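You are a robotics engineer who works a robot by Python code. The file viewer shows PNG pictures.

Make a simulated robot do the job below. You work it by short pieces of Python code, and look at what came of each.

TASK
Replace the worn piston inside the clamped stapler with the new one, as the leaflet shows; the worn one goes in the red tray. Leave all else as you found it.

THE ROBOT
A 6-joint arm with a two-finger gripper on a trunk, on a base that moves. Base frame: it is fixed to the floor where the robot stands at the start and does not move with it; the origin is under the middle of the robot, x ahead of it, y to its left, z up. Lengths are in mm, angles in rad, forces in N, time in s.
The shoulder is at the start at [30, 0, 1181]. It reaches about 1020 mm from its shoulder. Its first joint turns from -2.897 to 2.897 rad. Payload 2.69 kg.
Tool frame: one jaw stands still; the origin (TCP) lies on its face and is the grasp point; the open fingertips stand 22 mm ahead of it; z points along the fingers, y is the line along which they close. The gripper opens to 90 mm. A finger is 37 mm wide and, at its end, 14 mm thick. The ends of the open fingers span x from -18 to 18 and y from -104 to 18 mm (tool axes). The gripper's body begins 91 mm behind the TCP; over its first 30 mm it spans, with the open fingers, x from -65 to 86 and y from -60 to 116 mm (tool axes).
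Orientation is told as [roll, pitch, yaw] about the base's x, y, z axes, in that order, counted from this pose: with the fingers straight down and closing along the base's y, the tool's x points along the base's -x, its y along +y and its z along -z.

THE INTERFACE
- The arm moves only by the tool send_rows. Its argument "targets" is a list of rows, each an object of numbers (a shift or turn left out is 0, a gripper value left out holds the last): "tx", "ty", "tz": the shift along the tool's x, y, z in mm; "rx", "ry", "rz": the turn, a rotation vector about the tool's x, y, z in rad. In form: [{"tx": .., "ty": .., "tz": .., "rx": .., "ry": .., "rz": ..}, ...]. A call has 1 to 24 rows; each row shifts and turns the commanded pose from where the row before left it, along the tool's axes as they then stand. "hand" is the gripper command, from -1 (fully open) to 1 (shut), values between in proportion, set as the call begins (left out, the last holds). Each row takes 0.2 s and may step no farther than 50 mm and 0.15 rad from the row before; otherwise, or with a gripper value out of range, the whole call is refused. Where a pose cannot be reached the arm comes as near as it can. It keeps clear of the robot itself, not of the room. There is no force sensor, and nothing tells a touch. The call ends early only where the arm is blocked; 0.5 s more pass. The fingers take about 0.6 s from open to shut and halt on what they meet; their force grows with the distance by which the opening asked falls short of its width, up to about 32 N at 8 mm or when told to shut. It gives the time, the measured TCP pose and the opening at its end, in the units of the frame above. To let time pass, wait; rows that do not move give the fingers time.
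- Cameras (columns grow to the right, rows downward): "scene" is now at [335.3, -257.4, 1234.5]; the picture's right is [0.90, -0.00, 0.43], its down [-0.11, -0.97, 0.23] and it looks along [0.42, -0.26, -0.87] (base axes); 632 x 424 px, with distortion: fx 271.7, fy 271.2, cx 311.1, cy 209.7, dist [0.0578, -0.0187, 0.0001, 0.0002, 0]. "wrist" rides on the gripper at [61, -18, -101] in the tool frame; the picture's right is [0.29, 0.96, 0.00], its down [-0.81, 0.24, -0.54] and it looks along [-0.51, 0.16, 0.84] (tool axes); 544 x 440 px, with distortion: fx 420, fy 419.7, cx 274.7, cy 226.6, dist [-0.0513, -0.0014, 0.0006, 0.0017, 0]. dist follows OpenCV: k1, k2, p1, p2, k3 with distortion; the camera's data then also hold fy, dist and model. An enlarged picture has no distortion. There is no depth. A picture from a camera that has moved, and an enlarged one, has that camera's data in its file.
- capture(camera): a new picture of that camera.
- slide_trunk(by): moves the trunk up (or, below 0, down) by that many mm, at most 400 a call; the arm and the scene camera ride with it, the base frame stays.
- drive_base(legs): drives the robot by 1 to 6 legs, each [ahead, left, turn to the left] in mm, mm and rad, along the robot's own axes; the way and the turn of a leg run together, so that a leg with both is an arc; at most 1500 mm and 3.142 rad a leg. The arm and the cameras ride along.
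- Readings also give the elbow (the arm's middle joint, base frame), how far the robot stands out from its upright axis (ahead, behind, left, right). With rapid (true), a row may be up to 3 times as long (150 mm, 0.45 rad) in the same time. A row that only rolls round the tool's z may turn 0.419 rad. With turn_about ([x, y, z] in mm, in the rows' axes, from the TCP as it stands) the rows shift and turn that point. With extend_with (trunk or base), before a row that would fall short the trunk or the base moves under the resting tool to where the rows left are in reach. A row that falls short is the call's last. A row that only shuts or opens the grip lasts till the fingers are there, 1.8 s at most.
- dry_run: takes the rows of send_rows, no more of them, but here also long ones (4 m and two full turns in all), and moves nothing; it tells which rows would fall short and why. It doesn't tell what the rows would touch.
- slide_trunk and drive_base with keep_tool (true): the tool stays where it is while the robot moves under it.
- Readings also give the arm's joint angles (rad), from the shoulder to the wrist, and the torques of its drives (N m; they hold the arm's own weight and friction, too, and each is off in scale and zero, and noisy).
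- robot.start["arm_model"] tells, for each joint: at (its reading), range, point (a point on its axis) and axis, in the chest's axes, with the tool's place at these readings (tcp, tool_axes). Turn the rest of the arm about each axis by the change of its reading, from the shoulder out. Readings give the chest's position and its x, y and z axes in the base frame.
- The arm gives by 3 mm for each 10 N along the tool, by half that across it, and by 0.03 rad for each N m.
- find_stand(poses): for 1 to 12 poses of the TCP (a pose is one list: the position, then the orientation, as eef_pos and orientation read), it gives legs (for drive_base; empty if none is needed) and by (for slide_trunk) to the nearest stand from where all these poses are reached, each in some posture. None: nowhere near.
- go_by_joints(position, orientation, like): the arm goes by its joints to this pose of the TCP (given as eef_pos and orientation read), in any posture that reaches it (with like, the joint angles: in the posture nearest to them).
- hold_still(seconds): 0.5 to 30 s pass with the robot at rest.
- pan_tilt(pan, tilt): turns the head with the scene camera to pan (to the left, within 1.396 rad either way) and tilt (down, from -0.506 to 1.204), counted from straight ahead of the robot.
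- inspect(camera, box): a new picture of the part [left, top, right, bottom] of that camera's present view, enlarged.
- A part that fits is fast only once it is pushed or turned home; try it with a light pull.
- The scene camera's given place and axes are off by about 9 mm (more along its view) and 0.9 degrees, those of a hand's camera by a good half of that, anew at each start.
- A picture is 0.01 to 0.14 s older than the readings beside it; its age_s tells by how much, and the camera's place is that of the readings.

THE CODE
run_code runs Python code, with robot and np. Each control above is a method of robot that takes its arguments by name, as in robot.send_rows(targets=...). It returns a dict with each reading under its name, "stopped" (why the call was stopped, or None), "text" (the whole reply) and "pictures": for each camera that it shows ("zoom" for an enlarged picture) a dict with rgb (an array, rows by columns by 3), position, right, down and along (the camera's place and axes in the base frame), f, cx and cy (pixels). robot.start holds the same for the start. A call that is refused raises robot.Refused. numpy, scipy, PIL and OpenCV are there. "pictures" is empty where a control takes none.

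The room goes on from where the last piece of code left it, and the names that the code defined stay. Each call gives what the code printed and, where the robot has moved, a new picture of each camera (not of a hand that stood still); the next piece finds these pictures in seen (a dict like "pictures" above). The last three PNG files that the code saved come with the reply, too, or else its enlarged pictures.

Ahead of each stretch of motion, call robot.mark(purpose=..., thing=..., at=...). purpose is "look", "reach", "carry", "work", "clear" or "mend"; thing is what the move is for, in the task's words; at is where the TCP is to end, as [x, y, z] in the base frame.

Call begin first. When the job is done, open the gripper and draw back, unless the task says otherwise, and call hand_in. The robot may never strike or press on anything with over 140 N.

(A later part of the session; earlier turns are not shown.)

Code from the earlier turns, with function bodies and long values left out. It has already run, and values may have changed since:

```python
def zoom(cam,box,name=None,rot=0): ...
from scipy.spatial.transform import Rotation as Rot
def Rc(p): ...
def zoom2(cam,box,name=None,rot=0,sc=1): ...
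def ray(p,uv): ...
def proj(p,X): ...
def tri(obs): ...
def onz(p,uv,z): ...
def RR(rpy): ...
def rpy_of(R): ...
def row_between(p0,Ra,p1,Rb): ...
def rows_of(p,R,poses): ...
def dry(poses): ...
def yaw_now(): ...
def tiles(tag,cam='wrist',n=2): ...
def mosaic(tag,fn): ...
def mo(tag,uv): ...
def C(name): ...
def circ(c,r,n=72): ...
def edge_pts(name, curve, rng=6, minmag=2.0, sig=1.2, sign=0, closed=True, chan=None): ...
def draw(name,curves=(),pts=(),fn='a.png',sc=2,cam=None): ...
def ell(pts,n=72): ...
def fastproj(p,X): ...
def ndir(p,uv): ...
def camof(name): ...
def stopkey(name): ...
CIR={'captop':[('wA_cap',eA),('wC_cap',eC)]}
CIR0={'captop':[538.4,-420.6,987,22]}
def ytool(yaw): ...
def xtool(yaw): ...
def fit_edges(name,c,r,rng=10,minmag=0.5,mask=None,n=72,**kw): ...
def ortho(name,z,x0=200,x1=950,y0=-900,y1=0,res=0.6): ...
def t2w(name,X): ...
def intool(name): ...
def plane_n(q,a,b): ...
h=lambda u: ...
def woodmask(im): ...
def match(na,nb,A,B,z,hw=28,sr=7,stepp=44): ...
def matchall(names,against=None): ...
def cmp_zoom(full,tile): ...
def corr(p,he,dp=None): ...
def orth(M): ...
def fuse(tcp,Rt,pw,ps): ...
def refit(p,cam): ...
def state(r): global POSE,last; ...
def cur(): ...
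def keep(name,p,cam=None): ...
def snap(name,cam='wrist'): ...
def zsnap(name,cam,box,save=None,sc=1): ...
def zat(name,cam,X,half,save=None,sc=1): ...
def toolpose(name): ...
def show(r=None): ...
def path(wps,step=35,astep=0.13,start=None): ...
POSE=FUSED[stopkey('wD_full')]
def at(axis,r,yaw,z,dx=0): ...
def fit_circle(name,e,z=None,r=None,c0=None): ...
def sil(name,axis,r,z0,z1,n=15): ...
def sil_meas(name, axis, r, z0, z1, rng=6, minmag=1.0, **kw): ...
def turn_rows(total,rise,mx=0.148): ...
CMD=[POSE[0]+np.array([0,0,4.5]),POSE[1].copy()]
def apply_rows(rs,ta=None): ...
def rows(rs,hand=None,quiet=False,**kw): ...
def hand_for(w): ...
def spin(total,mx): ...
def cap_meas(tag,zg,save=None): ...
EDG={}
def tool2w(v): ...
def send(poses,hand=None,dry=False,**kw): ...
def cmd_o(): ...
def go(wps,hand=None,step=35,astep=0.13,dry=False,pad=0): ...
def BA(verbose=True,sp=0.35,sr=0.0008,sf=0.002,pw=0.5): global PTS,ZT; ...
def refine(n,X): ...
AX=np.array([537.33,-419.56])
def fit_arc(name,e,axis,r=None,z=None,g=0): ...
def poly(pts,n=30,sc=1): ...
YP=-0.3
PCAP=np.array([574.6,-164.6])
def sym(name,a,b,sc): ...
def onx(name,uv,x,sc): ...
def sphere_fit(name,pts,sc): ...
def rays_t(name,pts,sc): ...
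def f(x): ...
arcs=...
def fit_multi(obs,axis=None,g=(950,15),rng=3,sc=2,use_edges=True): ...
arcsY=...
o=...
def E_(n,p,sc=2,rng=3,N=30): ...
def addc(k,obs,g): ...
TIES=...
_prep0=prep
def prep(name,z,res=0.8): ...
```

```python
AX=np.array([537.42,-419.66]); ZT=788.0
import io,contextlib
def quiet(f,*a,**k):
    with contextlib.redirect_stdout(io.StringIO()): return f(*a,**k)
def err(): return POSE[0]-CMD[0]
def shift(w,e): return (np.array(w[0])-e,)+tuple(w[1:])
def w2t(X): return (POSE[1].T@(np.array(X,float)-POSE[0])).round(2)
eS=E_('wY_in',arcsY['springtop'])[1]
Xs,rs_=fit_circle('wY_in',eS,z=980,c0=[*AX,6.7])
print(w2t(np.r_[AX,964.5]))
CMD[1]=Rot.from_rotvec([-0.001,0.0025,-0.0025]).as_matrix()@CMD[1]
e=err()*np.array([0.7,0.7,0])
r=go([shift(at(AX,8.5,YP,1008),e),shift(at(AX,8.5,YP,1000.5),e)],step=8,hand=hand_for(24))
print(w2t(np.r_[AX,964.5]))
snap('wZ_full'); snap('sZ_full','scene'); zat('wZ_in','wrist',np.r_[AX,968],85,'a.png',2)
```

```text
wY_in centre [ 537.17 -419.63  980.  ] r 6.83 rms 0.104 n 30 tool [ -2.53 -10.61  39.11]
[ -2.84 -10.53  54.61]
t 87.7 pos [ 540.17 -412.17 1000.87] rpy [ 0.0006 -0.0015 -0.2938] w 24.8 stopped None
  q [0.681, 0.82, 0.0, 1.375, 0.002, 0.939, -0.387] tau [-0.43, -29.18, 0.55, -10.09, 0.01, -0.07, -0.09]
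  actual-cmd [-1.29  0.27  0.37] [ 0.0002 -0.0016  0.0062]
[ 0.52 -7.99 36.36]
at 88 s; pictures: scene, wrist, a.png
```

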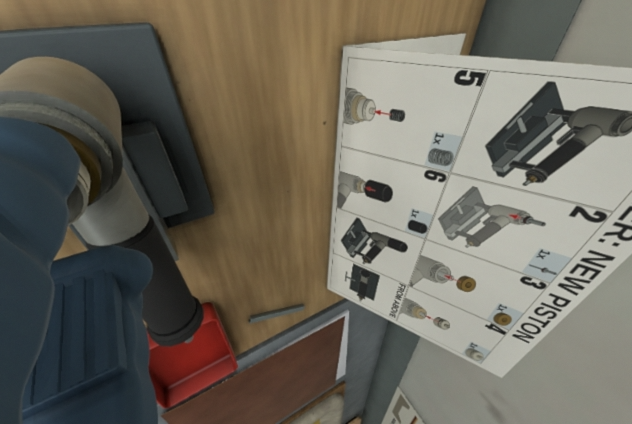

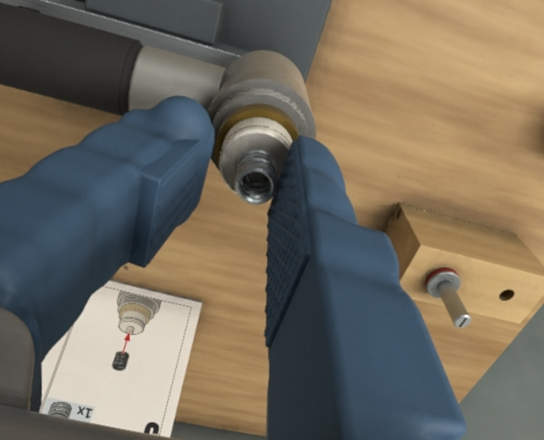

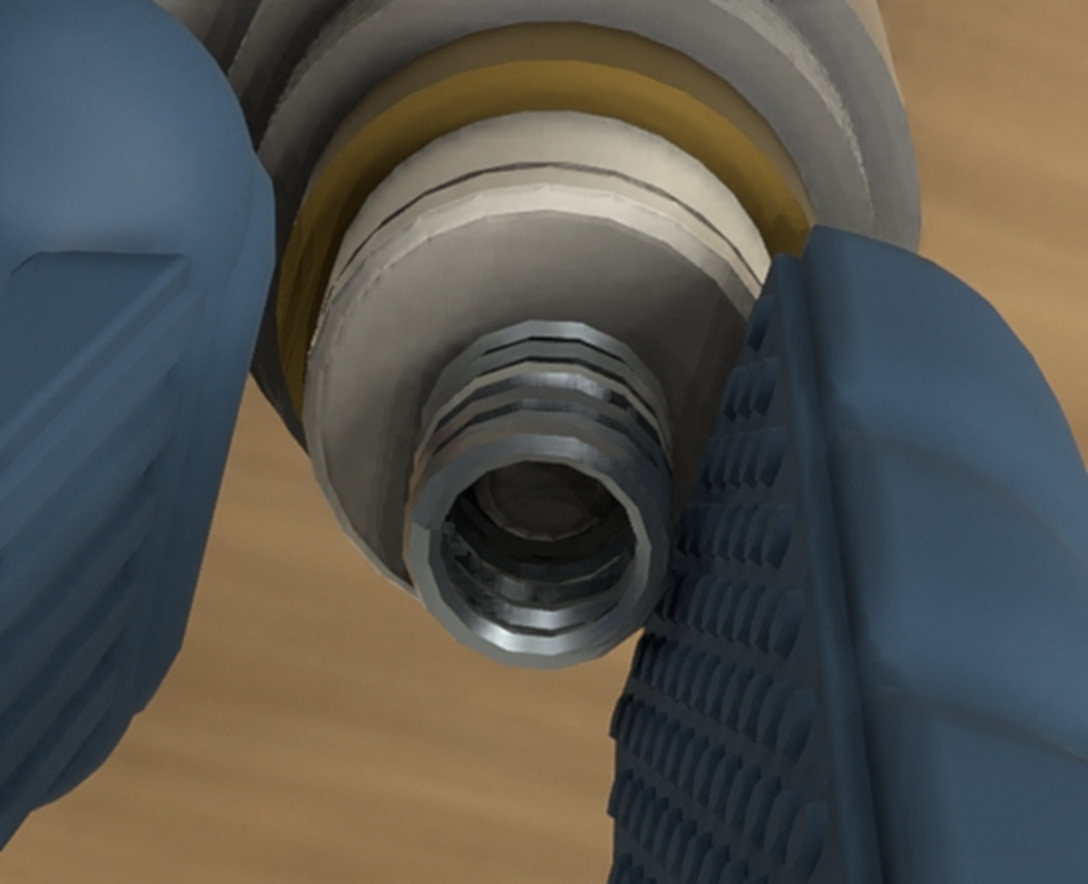

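```python
def meas(name,X,r,mode='z',rng=6,mask=None,n=90,minmag=0.5,save=None,**kw):
    X=np.array(X,float)
    for g in (rng,2.5):
        e=fit_edges(name,X,r,rng=g,minmag=minmag,mask=mask,n=n,**kw)
        f=(lambda: fit_circle(name,e,z=X[2],c0=[X[0],X[1],r])) if mode=='z' else (lambda: fit_circle(name,e,r=r,c0=X))
        Xn,rn=quiet(f) if g==rng else f()
        X=Xn
        if mode=='z': r=rn
    if save: draw(name,pts=e,fn=save)
    EDG[name]=e; return X,r
meas('wZ_in',np.r_[AX,964.5],12.96,'z',mask=lambda e:(e[:,0]<370)&(e[:,1]<270)&((e[:,1]<190)|(e[:,0]<190)),rng=4)
fit_circle('wZ_in',E_('wZ_in',[(405,550),(425,610),(480,655),(550,668),(610,650),(655,605)])[1],z=980,c0=[*AX,6.8])
r=rows([dict(tz=2.0,ty=-0.7),{},{},{},{}],hand=hand_for(8))
print(w2t(np.r_[AX,964.5]))
snap('wa_full'); snap('sa_full','scene'); zat('wa_in','wrist',np.r_[AX,968],85,'a.png',2)
```

```text
wZ_in centre [ 537.94 -419.91  964.5 ] r 12.95 rms 0.097 n 45 tool [-0.05 -8.08 36.36]
wZ_in centre [ 537.95 -419.74  980.  ] r 6.89 rms 0.121 n 27 tool [-0.03 -7.91 20.86]
t 88.7 pos [ 540.11 -412.72  999.17] rpy [ 0.0008 -0.0011 -0.2944] w 13.3 stopped None
  q [0.681, 0.826, 0.0, 1.372, 0.002, 0.941, -0.387] tau [-0.23, -28.42, 0.67, -9.82, 0.06, 0.05, -0.11]
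  actual-cmd [-1.14  0.39  0.67] [ 0.0004 -0.0013  0.0056]
[ 0.6  -7.45 34.66]
at 89 s; pictures: scene, wrist, a.png
```

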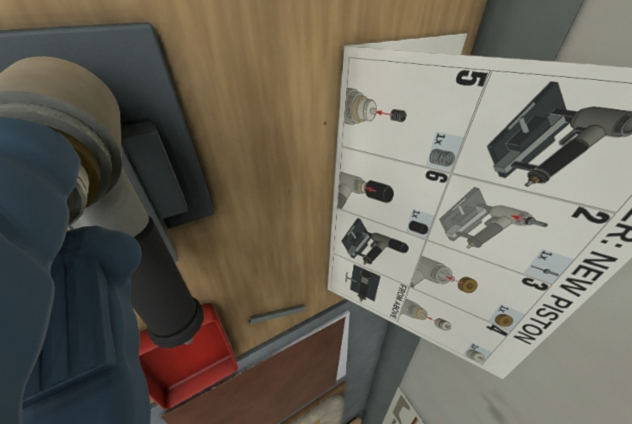

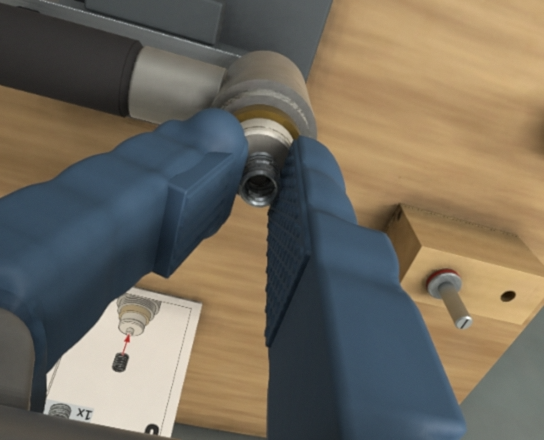

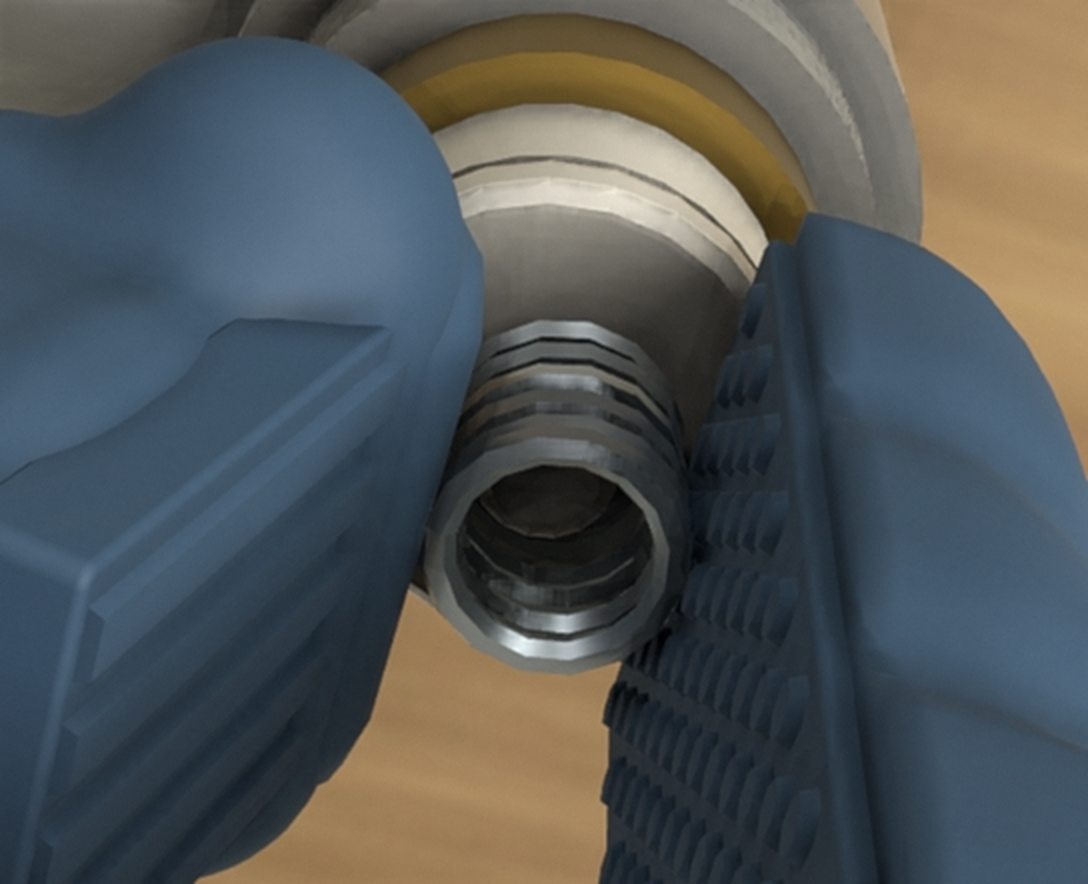

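```python
PSPR=np.array([492,-190.]); PVAL=np.array([560,-266.]); PRING=np.array([478,-282.])
Xs,rs_=fit_circle('wa_in',E_('wa_in',[(426,550),(440,610),(495,660),(560,674),(620,655),(665,610)])[1],z=980,c0=[*AX,6.8]); GS=w2t(Xs); ZS_grip=POSE[0][2]
robot.mark(purpose='carry',thing='spring',at=at(PSPR,6.7,YP,822.7)[0].round(1).tolist())
o=cmd_o()
r=go([(CMD[0]+[0,0,8],o,5),(CMD[0]+[0,0,28],o,12)])
snap('wb_full'); snap('sb_full','scene'); zat('wb_in','wrist',np.r_[AX,975],85,'a.png',2)
```

```text
wa_in centre [ 538.28 -419.17  980.  ] r 6.65 rms 0.122 n 30 tool [-0.1  -6.71 19.16]
t 90.0 pos [ 540.77 -412.62 1027.77] rpy [ 0.0009 -0.0014 -0.2939] w 13.3 stopped None
  q [0.681, 0.789, 0.0, 1.356, 0.002, 0.993, -0.387] tau [-0.55, -28.29, 0.67, -10.65, -0.01, 0.1, -0.08]
  actual-cmd [-0.48  0.49  1.27] [ 0.0004 -0.0016  0.0061]
at 90 s; pictures: scene, wrist, a.png
```

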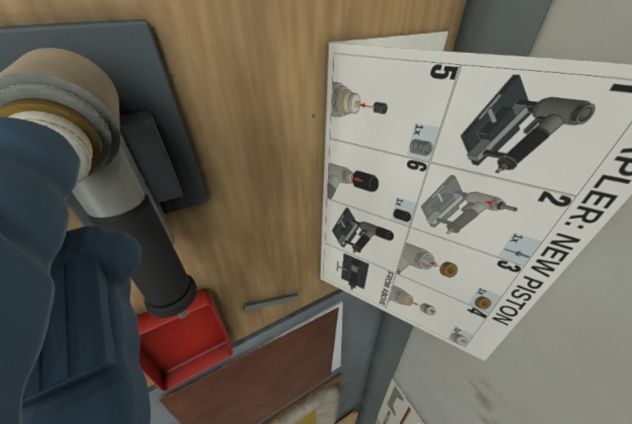

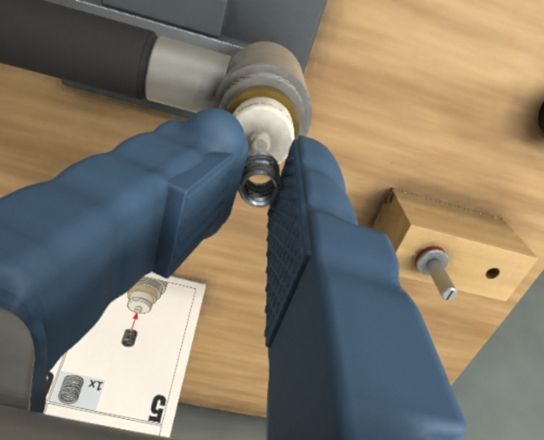

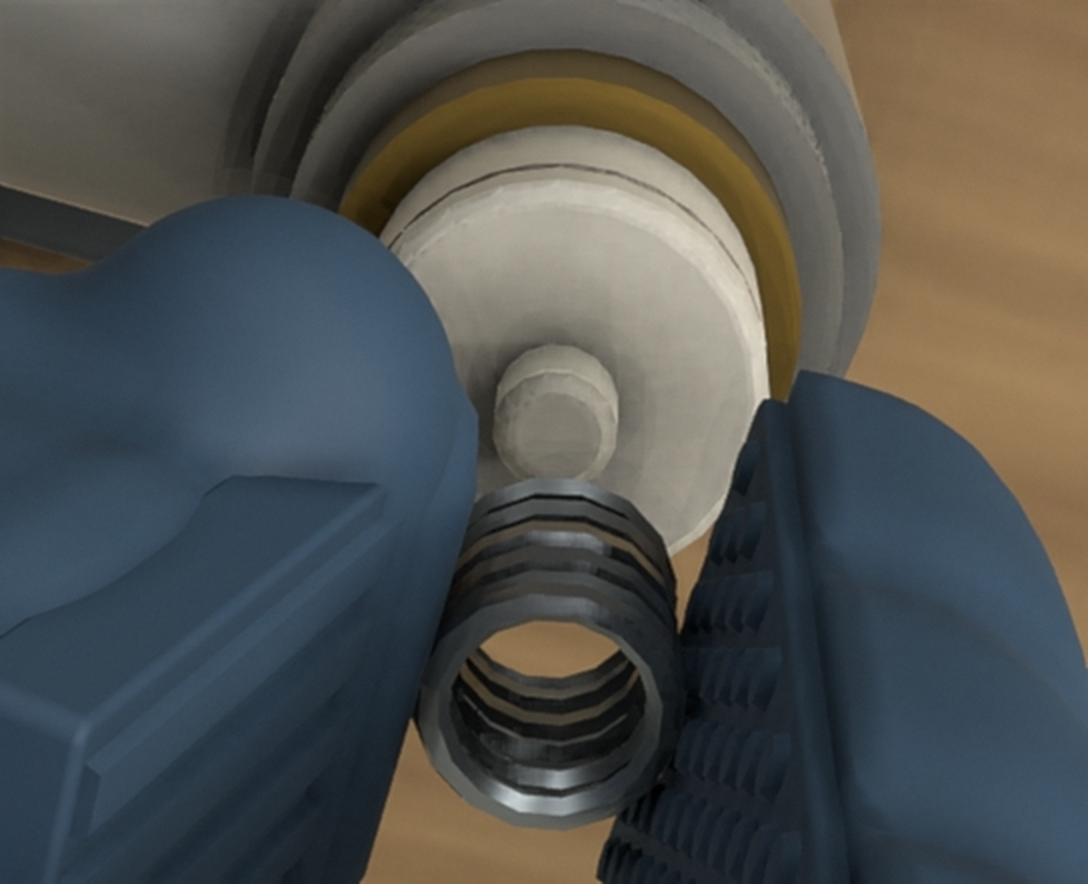

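```python
r=go([at(AX+[-8,50],6.7,YP,1020),at(PSPR+[8,-50],6.7,YP,900),at(PSPR,6.7,YP,850),at(PSPR,6.7,YP,828)+(12,)],step=42)
tiles('wc'); tiles('sc','scene')
e=err(); r=go([at(PSPR,6.7,YP,822.4-e[2])],step=3)
snap('wd_full'); snap('sd_full','scene'); zat('wd_in','wrist',tool2w([0,-6.7,28]),85,'a.png',2)
```

```text
t 92.6 pos [ 492.43 -182.71  828.36] rpy [ 0.0013 -0.0003 -0.2951] w 13.3 stopped None
  q [0.379, 0.876, 0.0, 1.941, 0.005, 0.319, -0.089] tau [0.1, -25.2, 0.57, -5.01, -0.02, -0.07, -0.09]
  actual-cmd [-1.55  0.89  0.36] [ 0.0012 -0.0006  0.0049]
t 93.4 pos [ 493.24 -182.73  822.91] rpy [ 0.     -0.001  -0.2935] w 13.3 stopped None
  q [0.377, 0.888, 0.0, 1.937, 0.003, 0.311, -0.086] tau [0.5, -24.78, 0.78, -5.37, 0.07, 0.07, -0.18]
  actual-cmd [-0.74  0.87  0.86] [-0.0003 -0.001   0.0065]
at 93 s; pictures: scene, wrist, a.png
```

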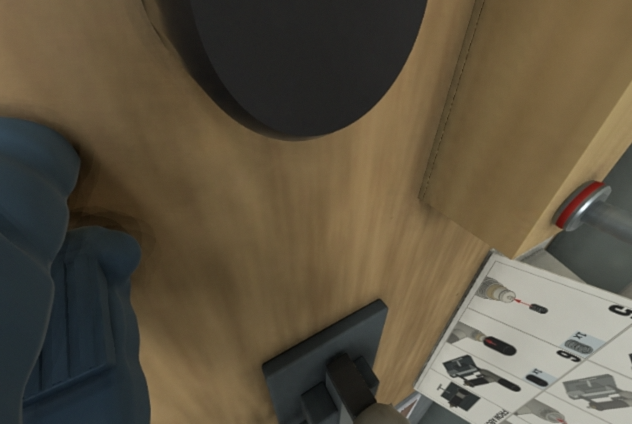

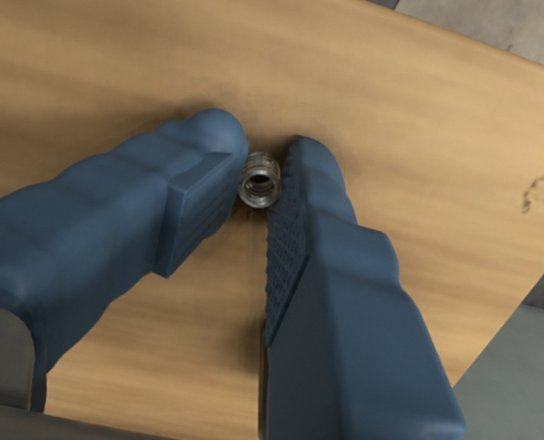

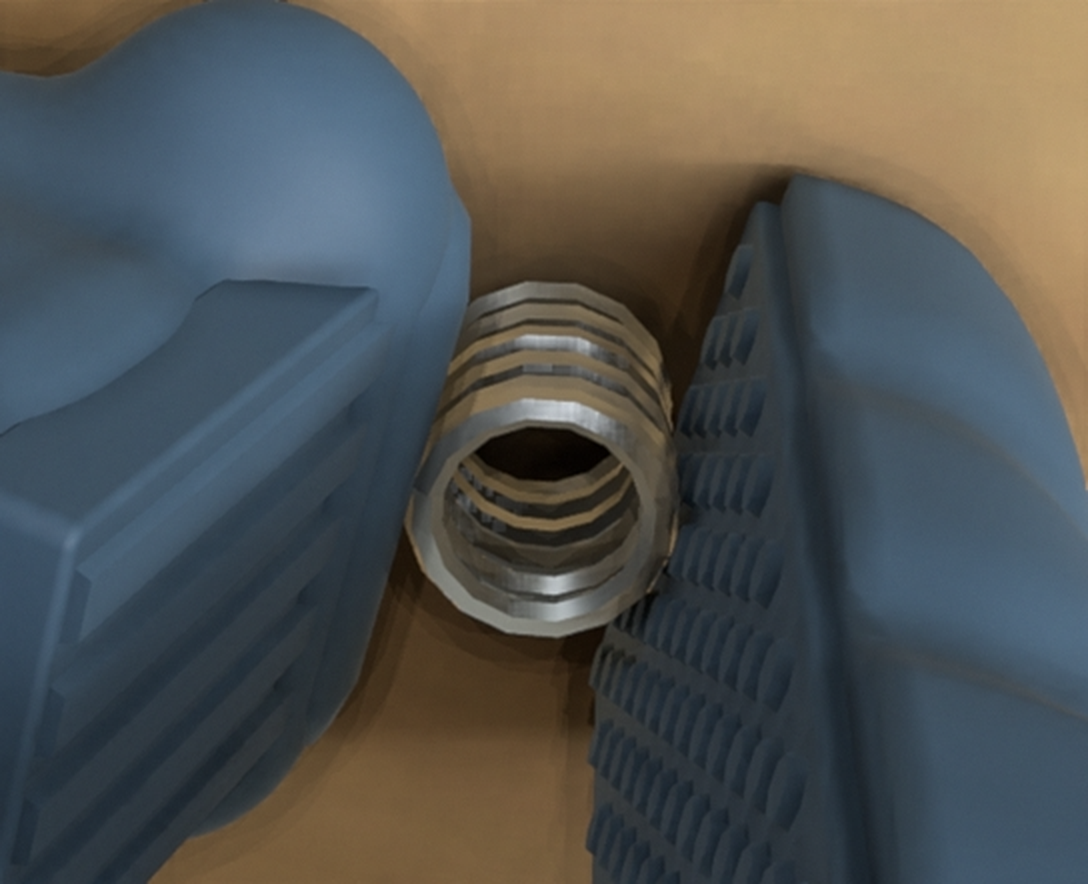

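```python
r=rows([dict(tz=1.0),{}]); ZSPRSET=POSE[0][2]; Xspr=tool2w([0,-6.7,19.2])
robot.mark(purpose='clear',thing='spring',at=at(PSPR,10,YP,865)[0].round(1).tolist())
o=cmd_o(); p=CMD[0].copy()
r=go([(p,o),(p,o),(p+2.5*ytool(YP)+[0,0,1.5],o),(p+3.5*ytool(YP)+[0,0,42],o,20)],hand=hand_for(40))
snap('we_full'); snap('se_full','scene'); zat('we_in','wrist',Xspr,60,'a.png',2); print(Xspr)
```

```text
t 94.4 pos [ 493.36 -183.    822.59] rpy [ 0.0007  0.0004 -0.2936] w 13.3 stopped None
  q [0.377, 0.892, 0.0, 1.934, 0.003, 0.314, -0.087] tau [1.1, -22.97, 0.62, -5.2, -0.05, -0.17, -0.12]
  actual-cmd [-0.62  0.6   1.55] [0.0008 0.0002 0.0064]
t 96.5 pos [ 493.8  -179.5   862.05] rpy [ 0.0018  0.0011 -0.2952] w 40.2 stopped None
  q [0.37, 0.801, 0.0, 1.962, 0.007, 0.375, -0.082] tau [-0.52, -23.92, 0.58, -6.05, 0.07, 0.1, -0.08]
  actual-cmd [-1.22  0.76 -1.  ] [0.002  0.0005 0.0048]
[ 491.4214 -189.3993  803.3883]
at 97 s; pictures: scene, wrist, a.png
```

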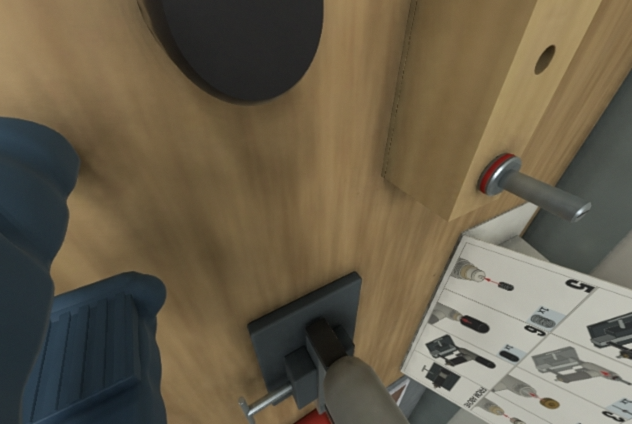

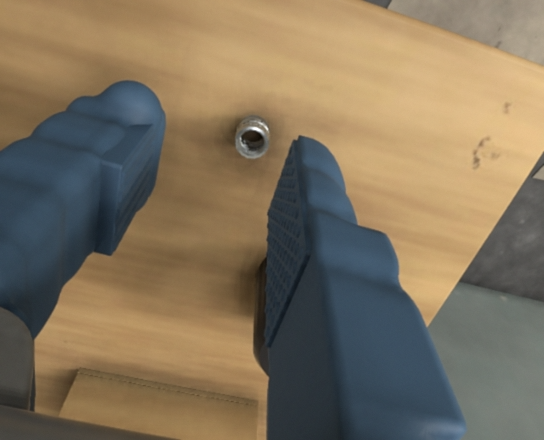

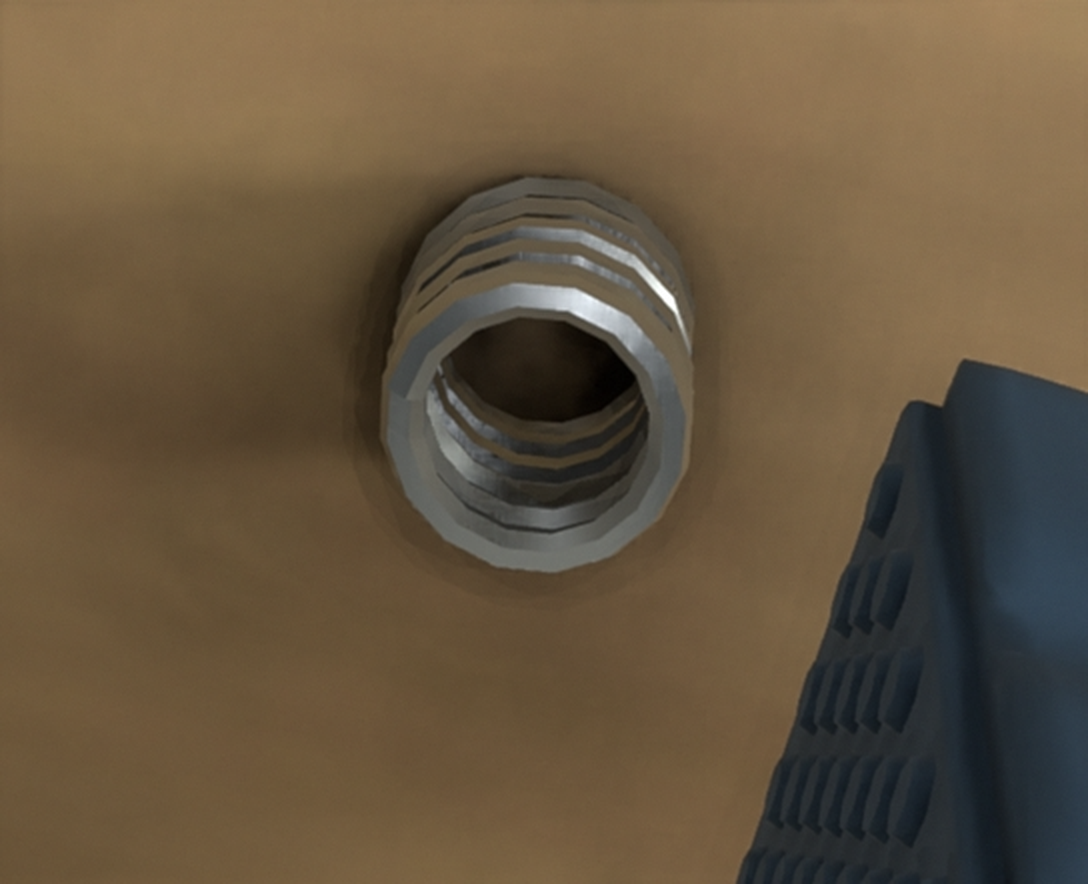

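```python
Xspr,_=fit_circle('we_in',E_('we_in',[(384,420),(400,490),(460,550),(540,572),(610,555),(670,495),(692,420)])[1],z=803.5,c0=[*Xspr[:2],6.8]); PSPR=Xspr[:2]
CMD[0]=CMD[0]+np.array([-1.0,0.6,0.2]); CMD[1]=Rot.from_rotvec([0.0005,0,0.003]).as_matrix()@CMD[1]
RV=13.95
robot.mark(purpose='reach',thing='valve',at=at(AX,RV,YP,985)[0].round(1).tolist())
r=go([([505,-240,950],[0,0,YP]),at(AX+[-6,55],17,YP,1012),at(AX,17,YP,1012)+(30,),at(AX,16.5,YP,998)+(10,)],step=42)
print(w2t(np.r_[AX,964.5]))
snap('wf_full'); snap('sf_full','scene'); zat('wf_in','wrist',np.r_[AX,960],95,'a.png',2)
Xv,_=meas('wf_in',np.r_[AX,964.5],12.96,'z',rng=4,mask=lambda e:(e[:,1]<260),save='a.png')
```

```text
we_in centre [ 490.5  -189.75  803.5 ] r 6.91 rms 0.069 n 30 tool [  0.11 -10.87  58.53]
t 99.3 pos [ 541.33 -403.88  996.89] rpy [-0.0034  0.001  -0.3033] w 40.2 stopped None
  q [0.668, 0.819, 0.0, 1.393, -0.003, 0.925, -0.363] tau [-0.62, -28.8, 0.73, -9.72, -0.04, -0.09, -0.09]
  actual-cmd [-0.97  0.02 -1.11] [-0.0029  0.002  -0.0033]
[ -1.02 -16.12  32.45]
wf_in centre [ 537.98 -419.76  964.5 ] r 13.1 rms 0.104 n 51 tool [ -1.58 -16.05  32.45]
at 99 s; pictures: scene, wrist, a.png
```

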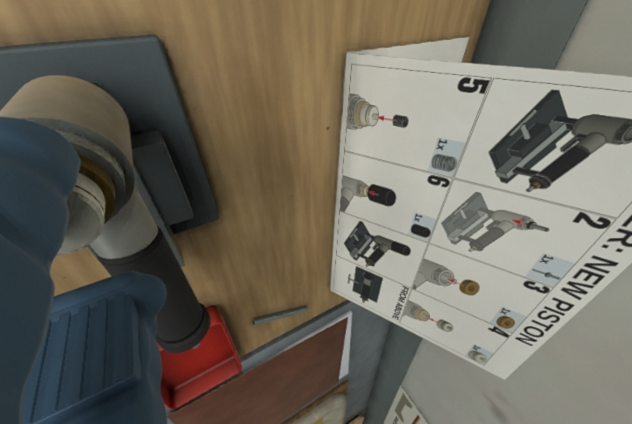

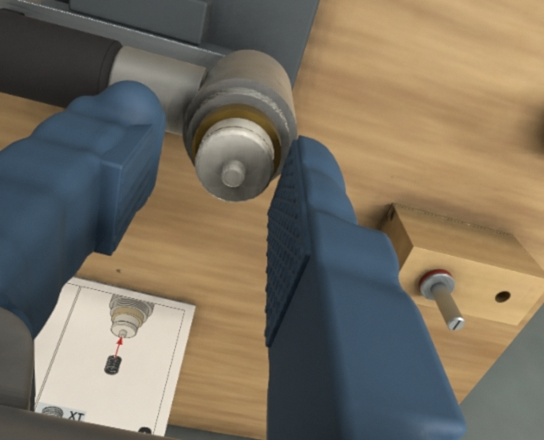

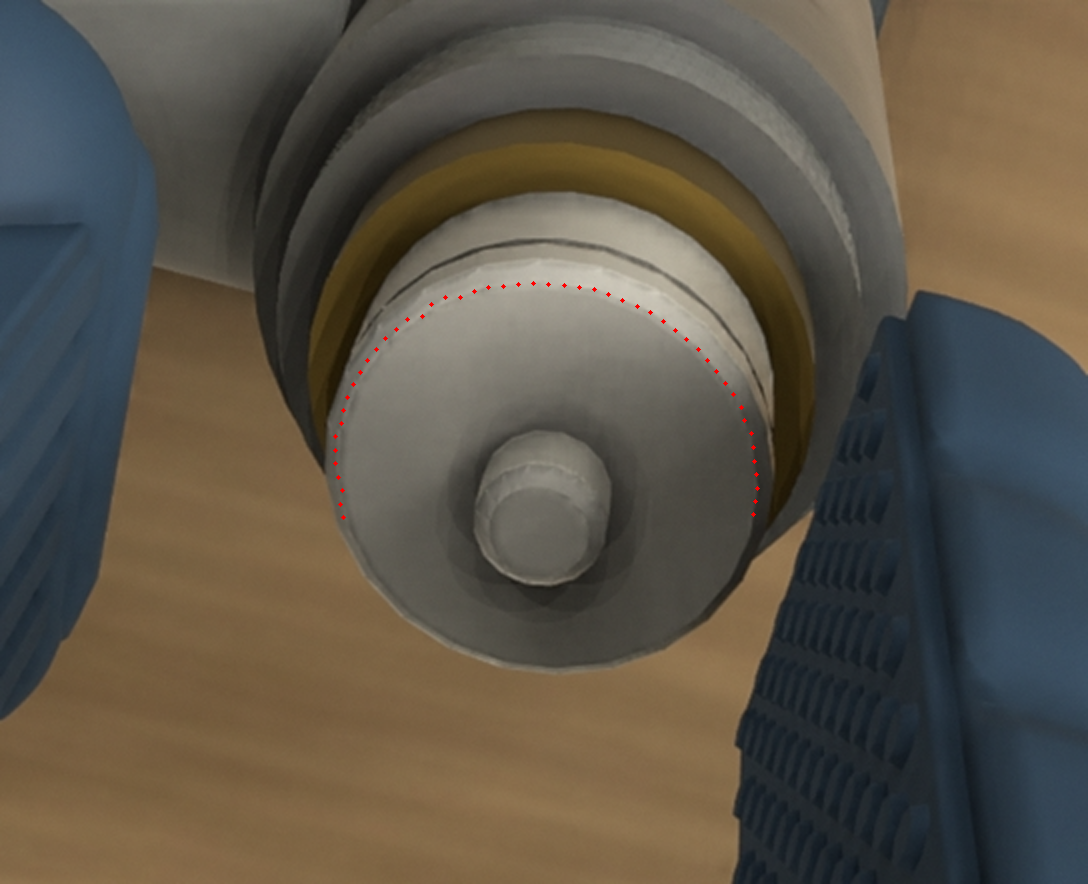

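```python
r=rows([dict(tz=6,ty=-0.7,tx=-0.7),dict(tz=5.8,ty=-0.8,tx=-0.3)])
snap('wg_full'); zat('wg_in','wrist',np.r_[AX,960],95)
Xv,_=meas('wg_in',np.r_[AX,964.5],12.96,'z',rng=4,mask=lambda e:(e[:,1]<260),save='a.png')
e=fit_edges('wg_in',np.r_[Xv[:2],970.5],3.0,rng=6,minmag=.3); print(len(e))
print(fit_multi([('wf_in',[(490,535),(510,497),(545,488),(580,505),(590,540),(570,575),(535,582),(500,565)])],Xv[:2],g=(970,3)))
print(fit_multi([('wf_in',[(482,480),(505,445),(545,431),(585,445),(608,480)])],Xv[:2],g=(964,4)))
```

```text
t 100.0 pos [ 542.61 -405.35  985.  ] rpy [-0.0039  0.0007 -0.3027] w 40.2 stopped None
  q [0.668, 0.838, 0.0, 1.391, -0.003, 0.908, -0.365] tau [0.46, -28.08, 0.66, -9.76, -0.11, -0.02, -0.18]
  actual-cmd [-0.2   0.28 -1.2 ] [-0.0035  0.0018 -0.0027]
wg_in centre [ 537.89 -419.74  964.5 ] r 12.96 rms 0.099 n 51 tool [  0.2  -15.06  20.56]
72
(array([972.16,   3.17]), np.float64(0.22))
(array([965.31,   3.9 ]), np.float64(0.06))
at 100 s; pictures: scene, wrist, a.png
```

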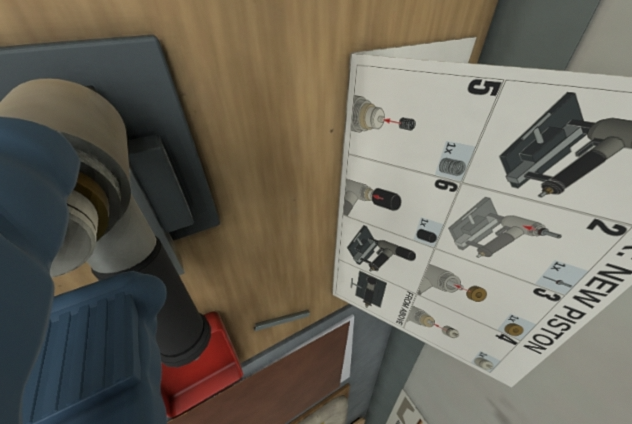

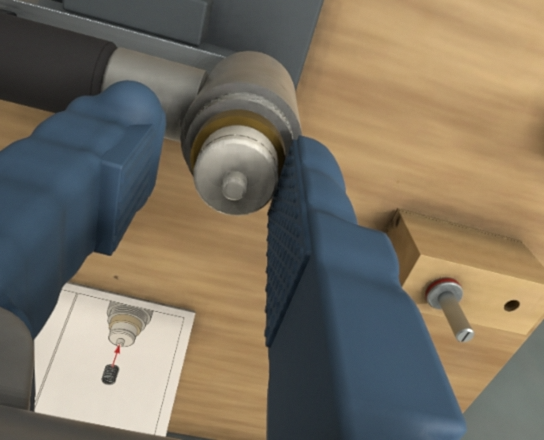

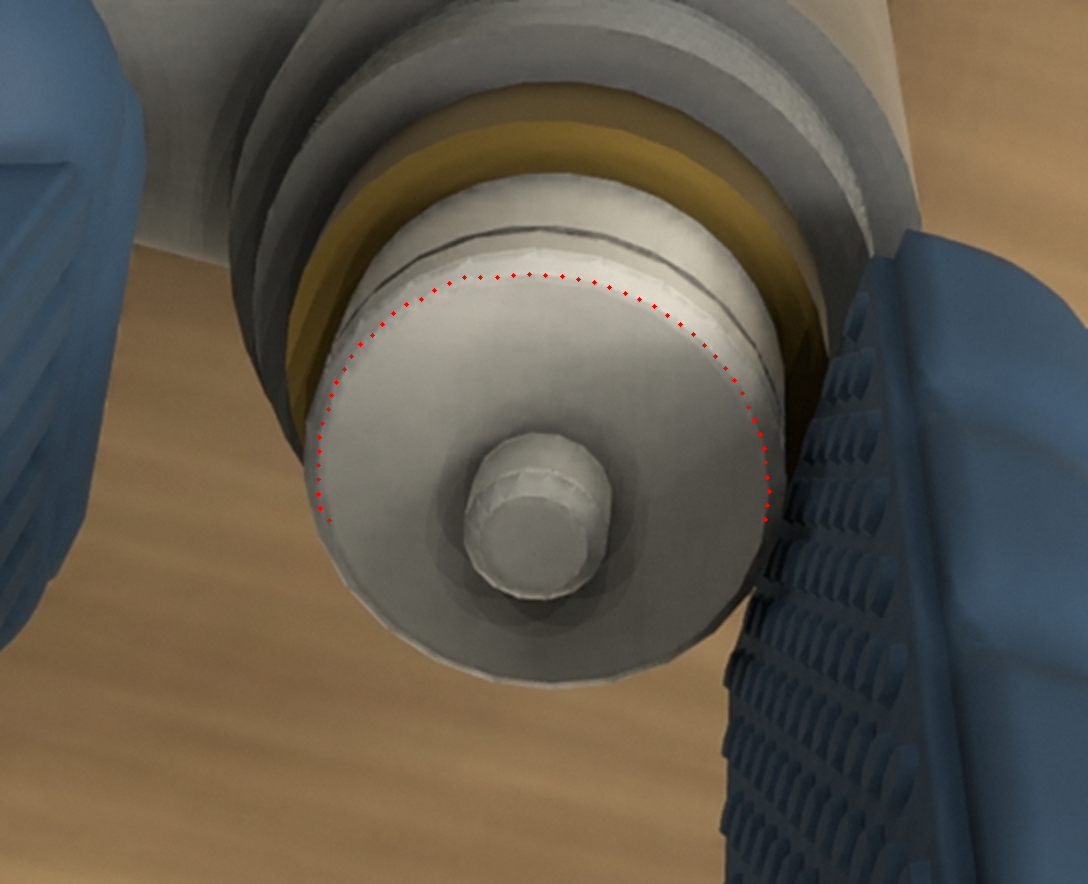

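```python
r=rows([dict(ty=-1.1),{},{},{}],hand=hand_for(21))
snap('wh_full'); zat('wh_in','wrist',np.r_[AX,960],95)
Xv,_=meas('wh_in',np.r_[AX,964.5],12.96,'z',rng=4,mask=lambda e:(e[:,1]<240),save='a.png'); GV=w2t(Xv); ZV_grip=POSE[0][2]
robot.mark(purpose='carry',thing='valve',at=at(PVAL,13.8,YP,822.7)[0].round(1).tolist())
o=cmd_o()
r=go([(CMD[0]+[0,0,12],o,4),(CMD[0]+[0,0,36],o,12)])
snap('wi_full'); snap('si_full','scene'); zat('wi_in','wrist',np.r_[AX,975],95,'b.png',2); zat('si_in','scene',np.r_[AX,950],60,'c.png',1.5)
```

```text
t 101.3 pos [ 542.24 -407.94  985.97] rpy [-0.0016  0.0031 -0.3032] w 26.7 stopped None
  q [0.672, 0.841, 0.0, 1.381, -0.003, 0.918, -0.367] tau [-0.29, -29.19, 0.76, -9.73, -0.01, -0.05, -0.11]
  actual-cmd [-0.24 -1.26 -0.23] [-0.0006  0.0034 -0.0032]
wh_in centre [ 537.09 -419.87  964.5 ] r 13.1 rms 0.126 n 45 tool [  1.29 -12.89  21.49]
t 102.7 pos [ 541.45 -407.3  1023.17] rpy [-0.0016  0.0031 -0.3028] w 26.7 stopped None
  q [0.672, 0.791, 0.0, 1.368, -0.002, 0.979, -0.367] tau [-0.04, -27.97, 0.7, -10.52, 0.04, 0.08, -0.11]
  actual-cmd [-1.03 -0.63  0.97] [-0.0006  0.0034 -0.0028]
at 103 s; pictures: scene, wrist, a.png, b.png, c.png
```

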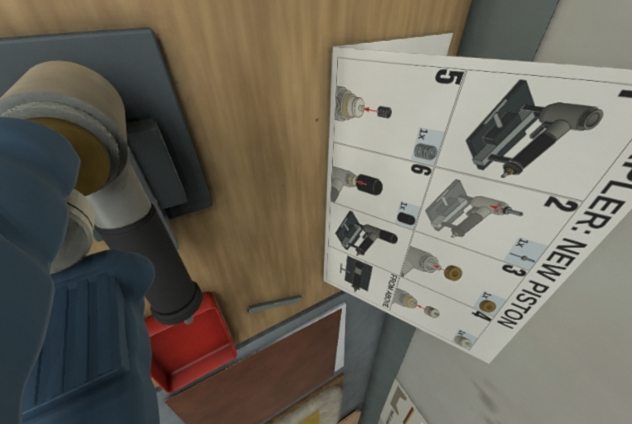

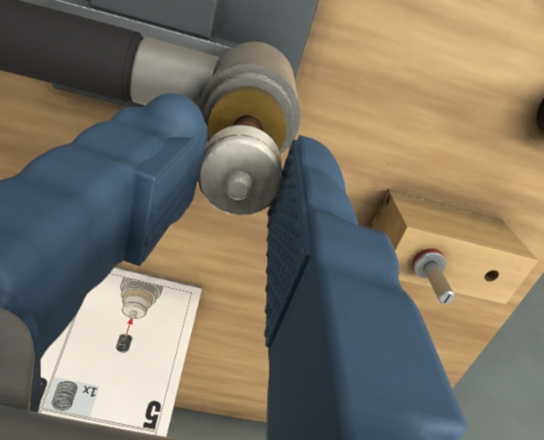

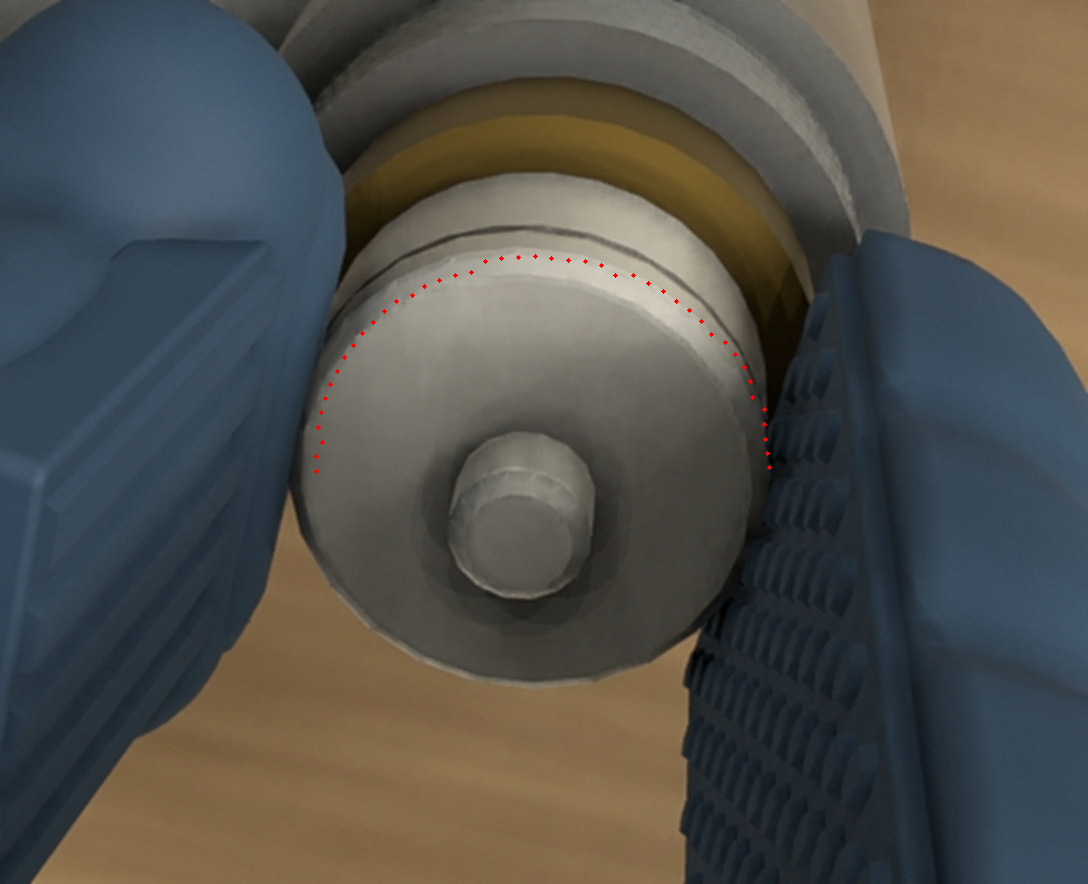

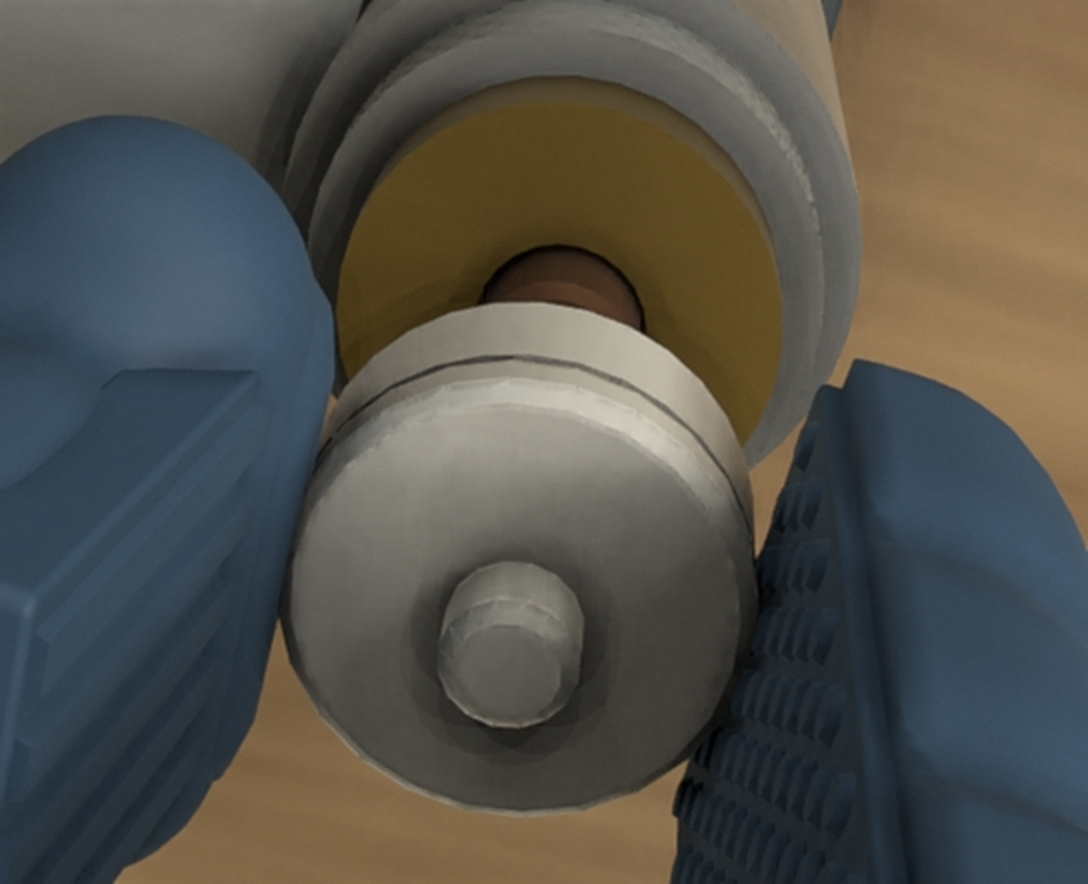

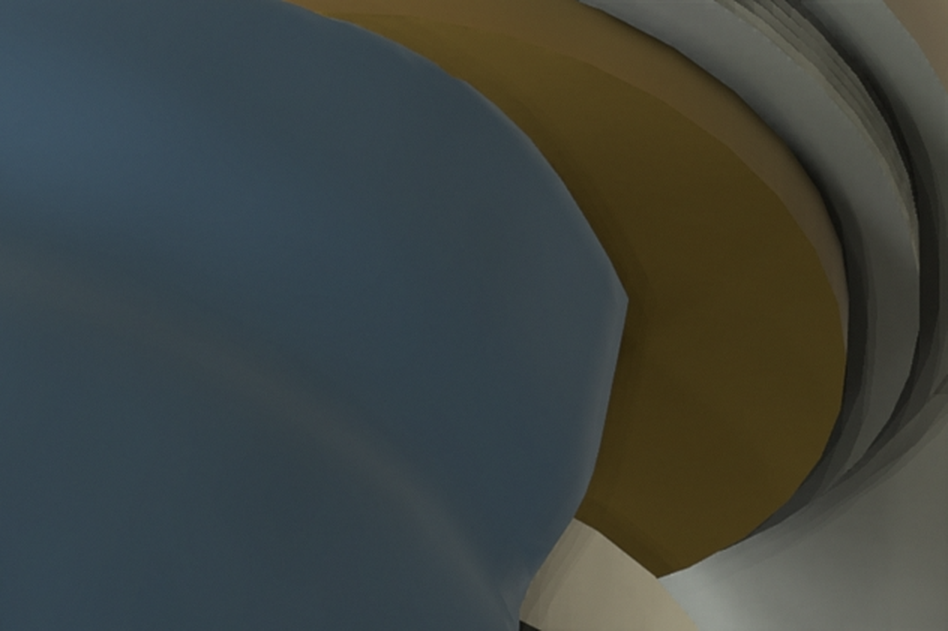

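```python
e=E_('wi_in',[(292,600),(305,520),(350,460),(420,418),(505,403),(600,425),(680,480),(730,560),(740,630)])[1]
Xv,_=fit_circle('wi_in',e,z=POSE[0][2]-21.5,c0=[*AX,13]); GV=w2t(Xv)
r=go([at(AX+[4,50],13.8,YP,1015),at(PVAL+[-4,-30],13.8,YP,900),at(PVAL,13.8,YP,850),at(PVAL,13.8,YP,829)+(12,)],step=42)
e=err(); r=go([at(PVAL,13.8,YP,822.6-e[2])],step=3.5)
snap('wj_full'); tiles('sj','scene'); Xval=tool2w(GV)
```

```text
wi_in centre [ 537.16 -420.33 1001.67] r 13.02 rms 0.108 n 30 tool [  0.14 -13.68  21.52]
t 105.1 pos [ 562.64 -252.67  828.27] rpy [-0.0015 -0.0043 -0.303 ] w 26.7 stopped None
  q [0.443, 0.988, 0.0, 1.62, -0.002, 0.525, -0.14] tau [0.11, -28.51, 0.73, -6.98, 0.12, -0.07, -0.16]
  actual-cmd [-1.44  0.15 -0.73] [-0.0028 -0.0037 -0.003 ]
t 105.9 pos [ 564.3  -252.11  823.4 ] rpy [-0.0015 -0.0035 -0.3022] w 26.7 stopped None
  q [0.442, 1.0, 0.0, 1.613, -0.002, 0.522, -0.138] tau [0.04, -28.72, 0.51, -7.0, 0.06, -0.07, -0.15]
  actual-cmd [0.22 0.7  0.07] [-0.0025 -0.0029 -0.0022]
at 106 s; pictures: scene, wrist, 441_zoom.png, 442_zoom.png, 443_zoom.png
```

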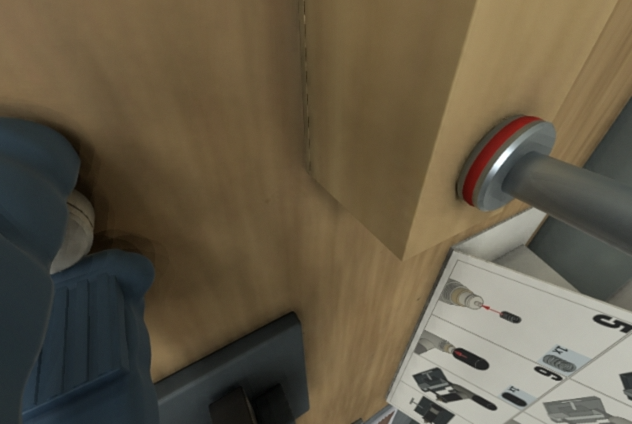

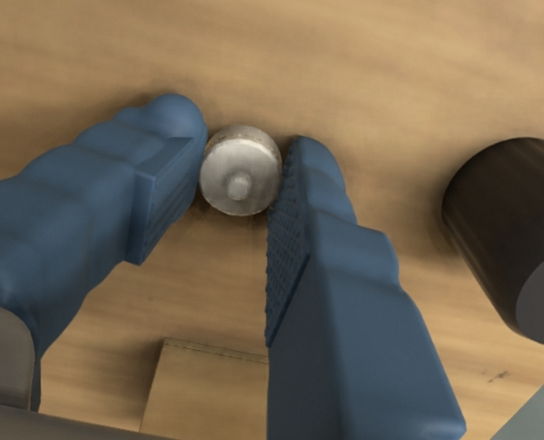

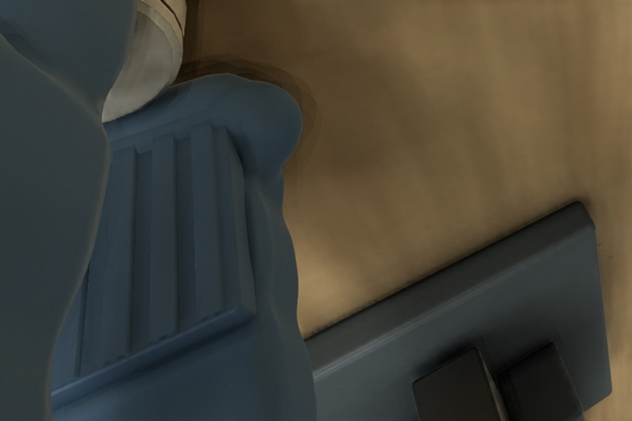

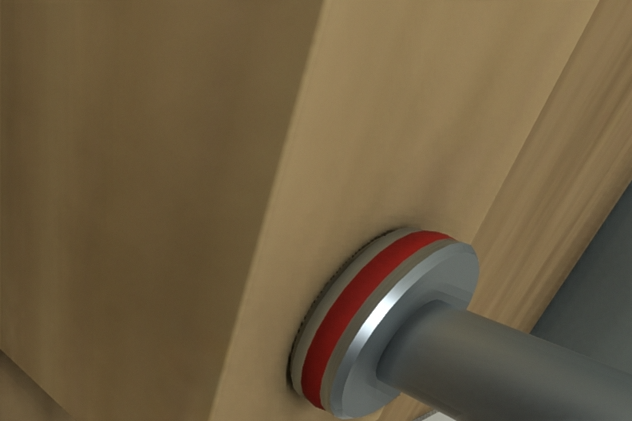

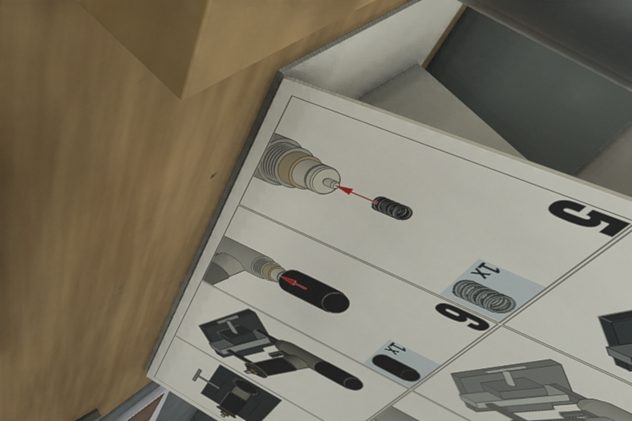

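```python
zsnap('sj_p','scene',[440,95,600,230])
robot.mark(purpose='clear',thing='valve',at=at(PVAL,17,YP,865)[0].round(1).tolist())
o=cmd_o(); p=CMD[0]+[0,0,-0.6]
r=go([(p,o),(p,o),(p,o),(p+2.5*ytool(YP)+[0,0,1.5],o),(p+3.5*ytool(YP)+[0,0,44],o,22)],hand=hand_for(46))
snap('wk_full'); tiles('sk','scene'); zat('wk_in','wrist',Xval,70)
Xval,_=meas('wk_in',np.r_[Xval[:2],802.1],12.96,'z',rng=8,mask=lambda e:(e[:,1]<250),save='a.png'); PVAL=Xval[:2]
RG=16.75
robot.mark(purpose='reach',thing='ring',at=at(AX,RG,YP,976)[0].round(1).tolist())
r=go([([556,-275,950],[0,0,YP]),at(AX+[4,50],20,YP,1005)],step=42)
snap('wl_full'); snap('sl_full','scene'); zat('wl_in','wrist',np.r_[AX,950],85,'b.png',2); zat('sl_in','scene',np.r_[AX,950],70,'c.png',2)
```

```text
t 107.8 pos [ 564.91 -249.67  865.19] rpy [-0.0003 -0.0029 -0.303 ] w 45.5 stopped None
  q [0.436, 0.918, 0.0, 1.641, 0.0, 0.578, -0.134] tau [-0.06, -27.51, 0.72, -7.92, 0.04, 0.09, -0.14]
  actual-cmd [-0.2  -0.2  -1.54] [-0.0012 -0.0027 -0.003 ]
wk_in centre [ 559.62 -264.97  802.1 ] r 12.65 rms 0.15 n 33 tool [  0.67 -16.15  63.09]
t 109.4 pos [ 546.9  -351.23 1006.06] rpy [ 0.002  -0.0025 -0.3025] w 45.5 stopped None
  q [0.597, 0.747, 0.0, 1.508, 0.003, 0.881, -0.297] tau [-0.29, -26.81, 0.64, -9.63, -0.06, -0.04, -0.1]
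  actual-cmd [-0.43 -0.67  1.06] [ 0.0012 -0.0029 -0.0025]
at 109 s; pictures: scene, wrist, a.png, b.png, c.png
```

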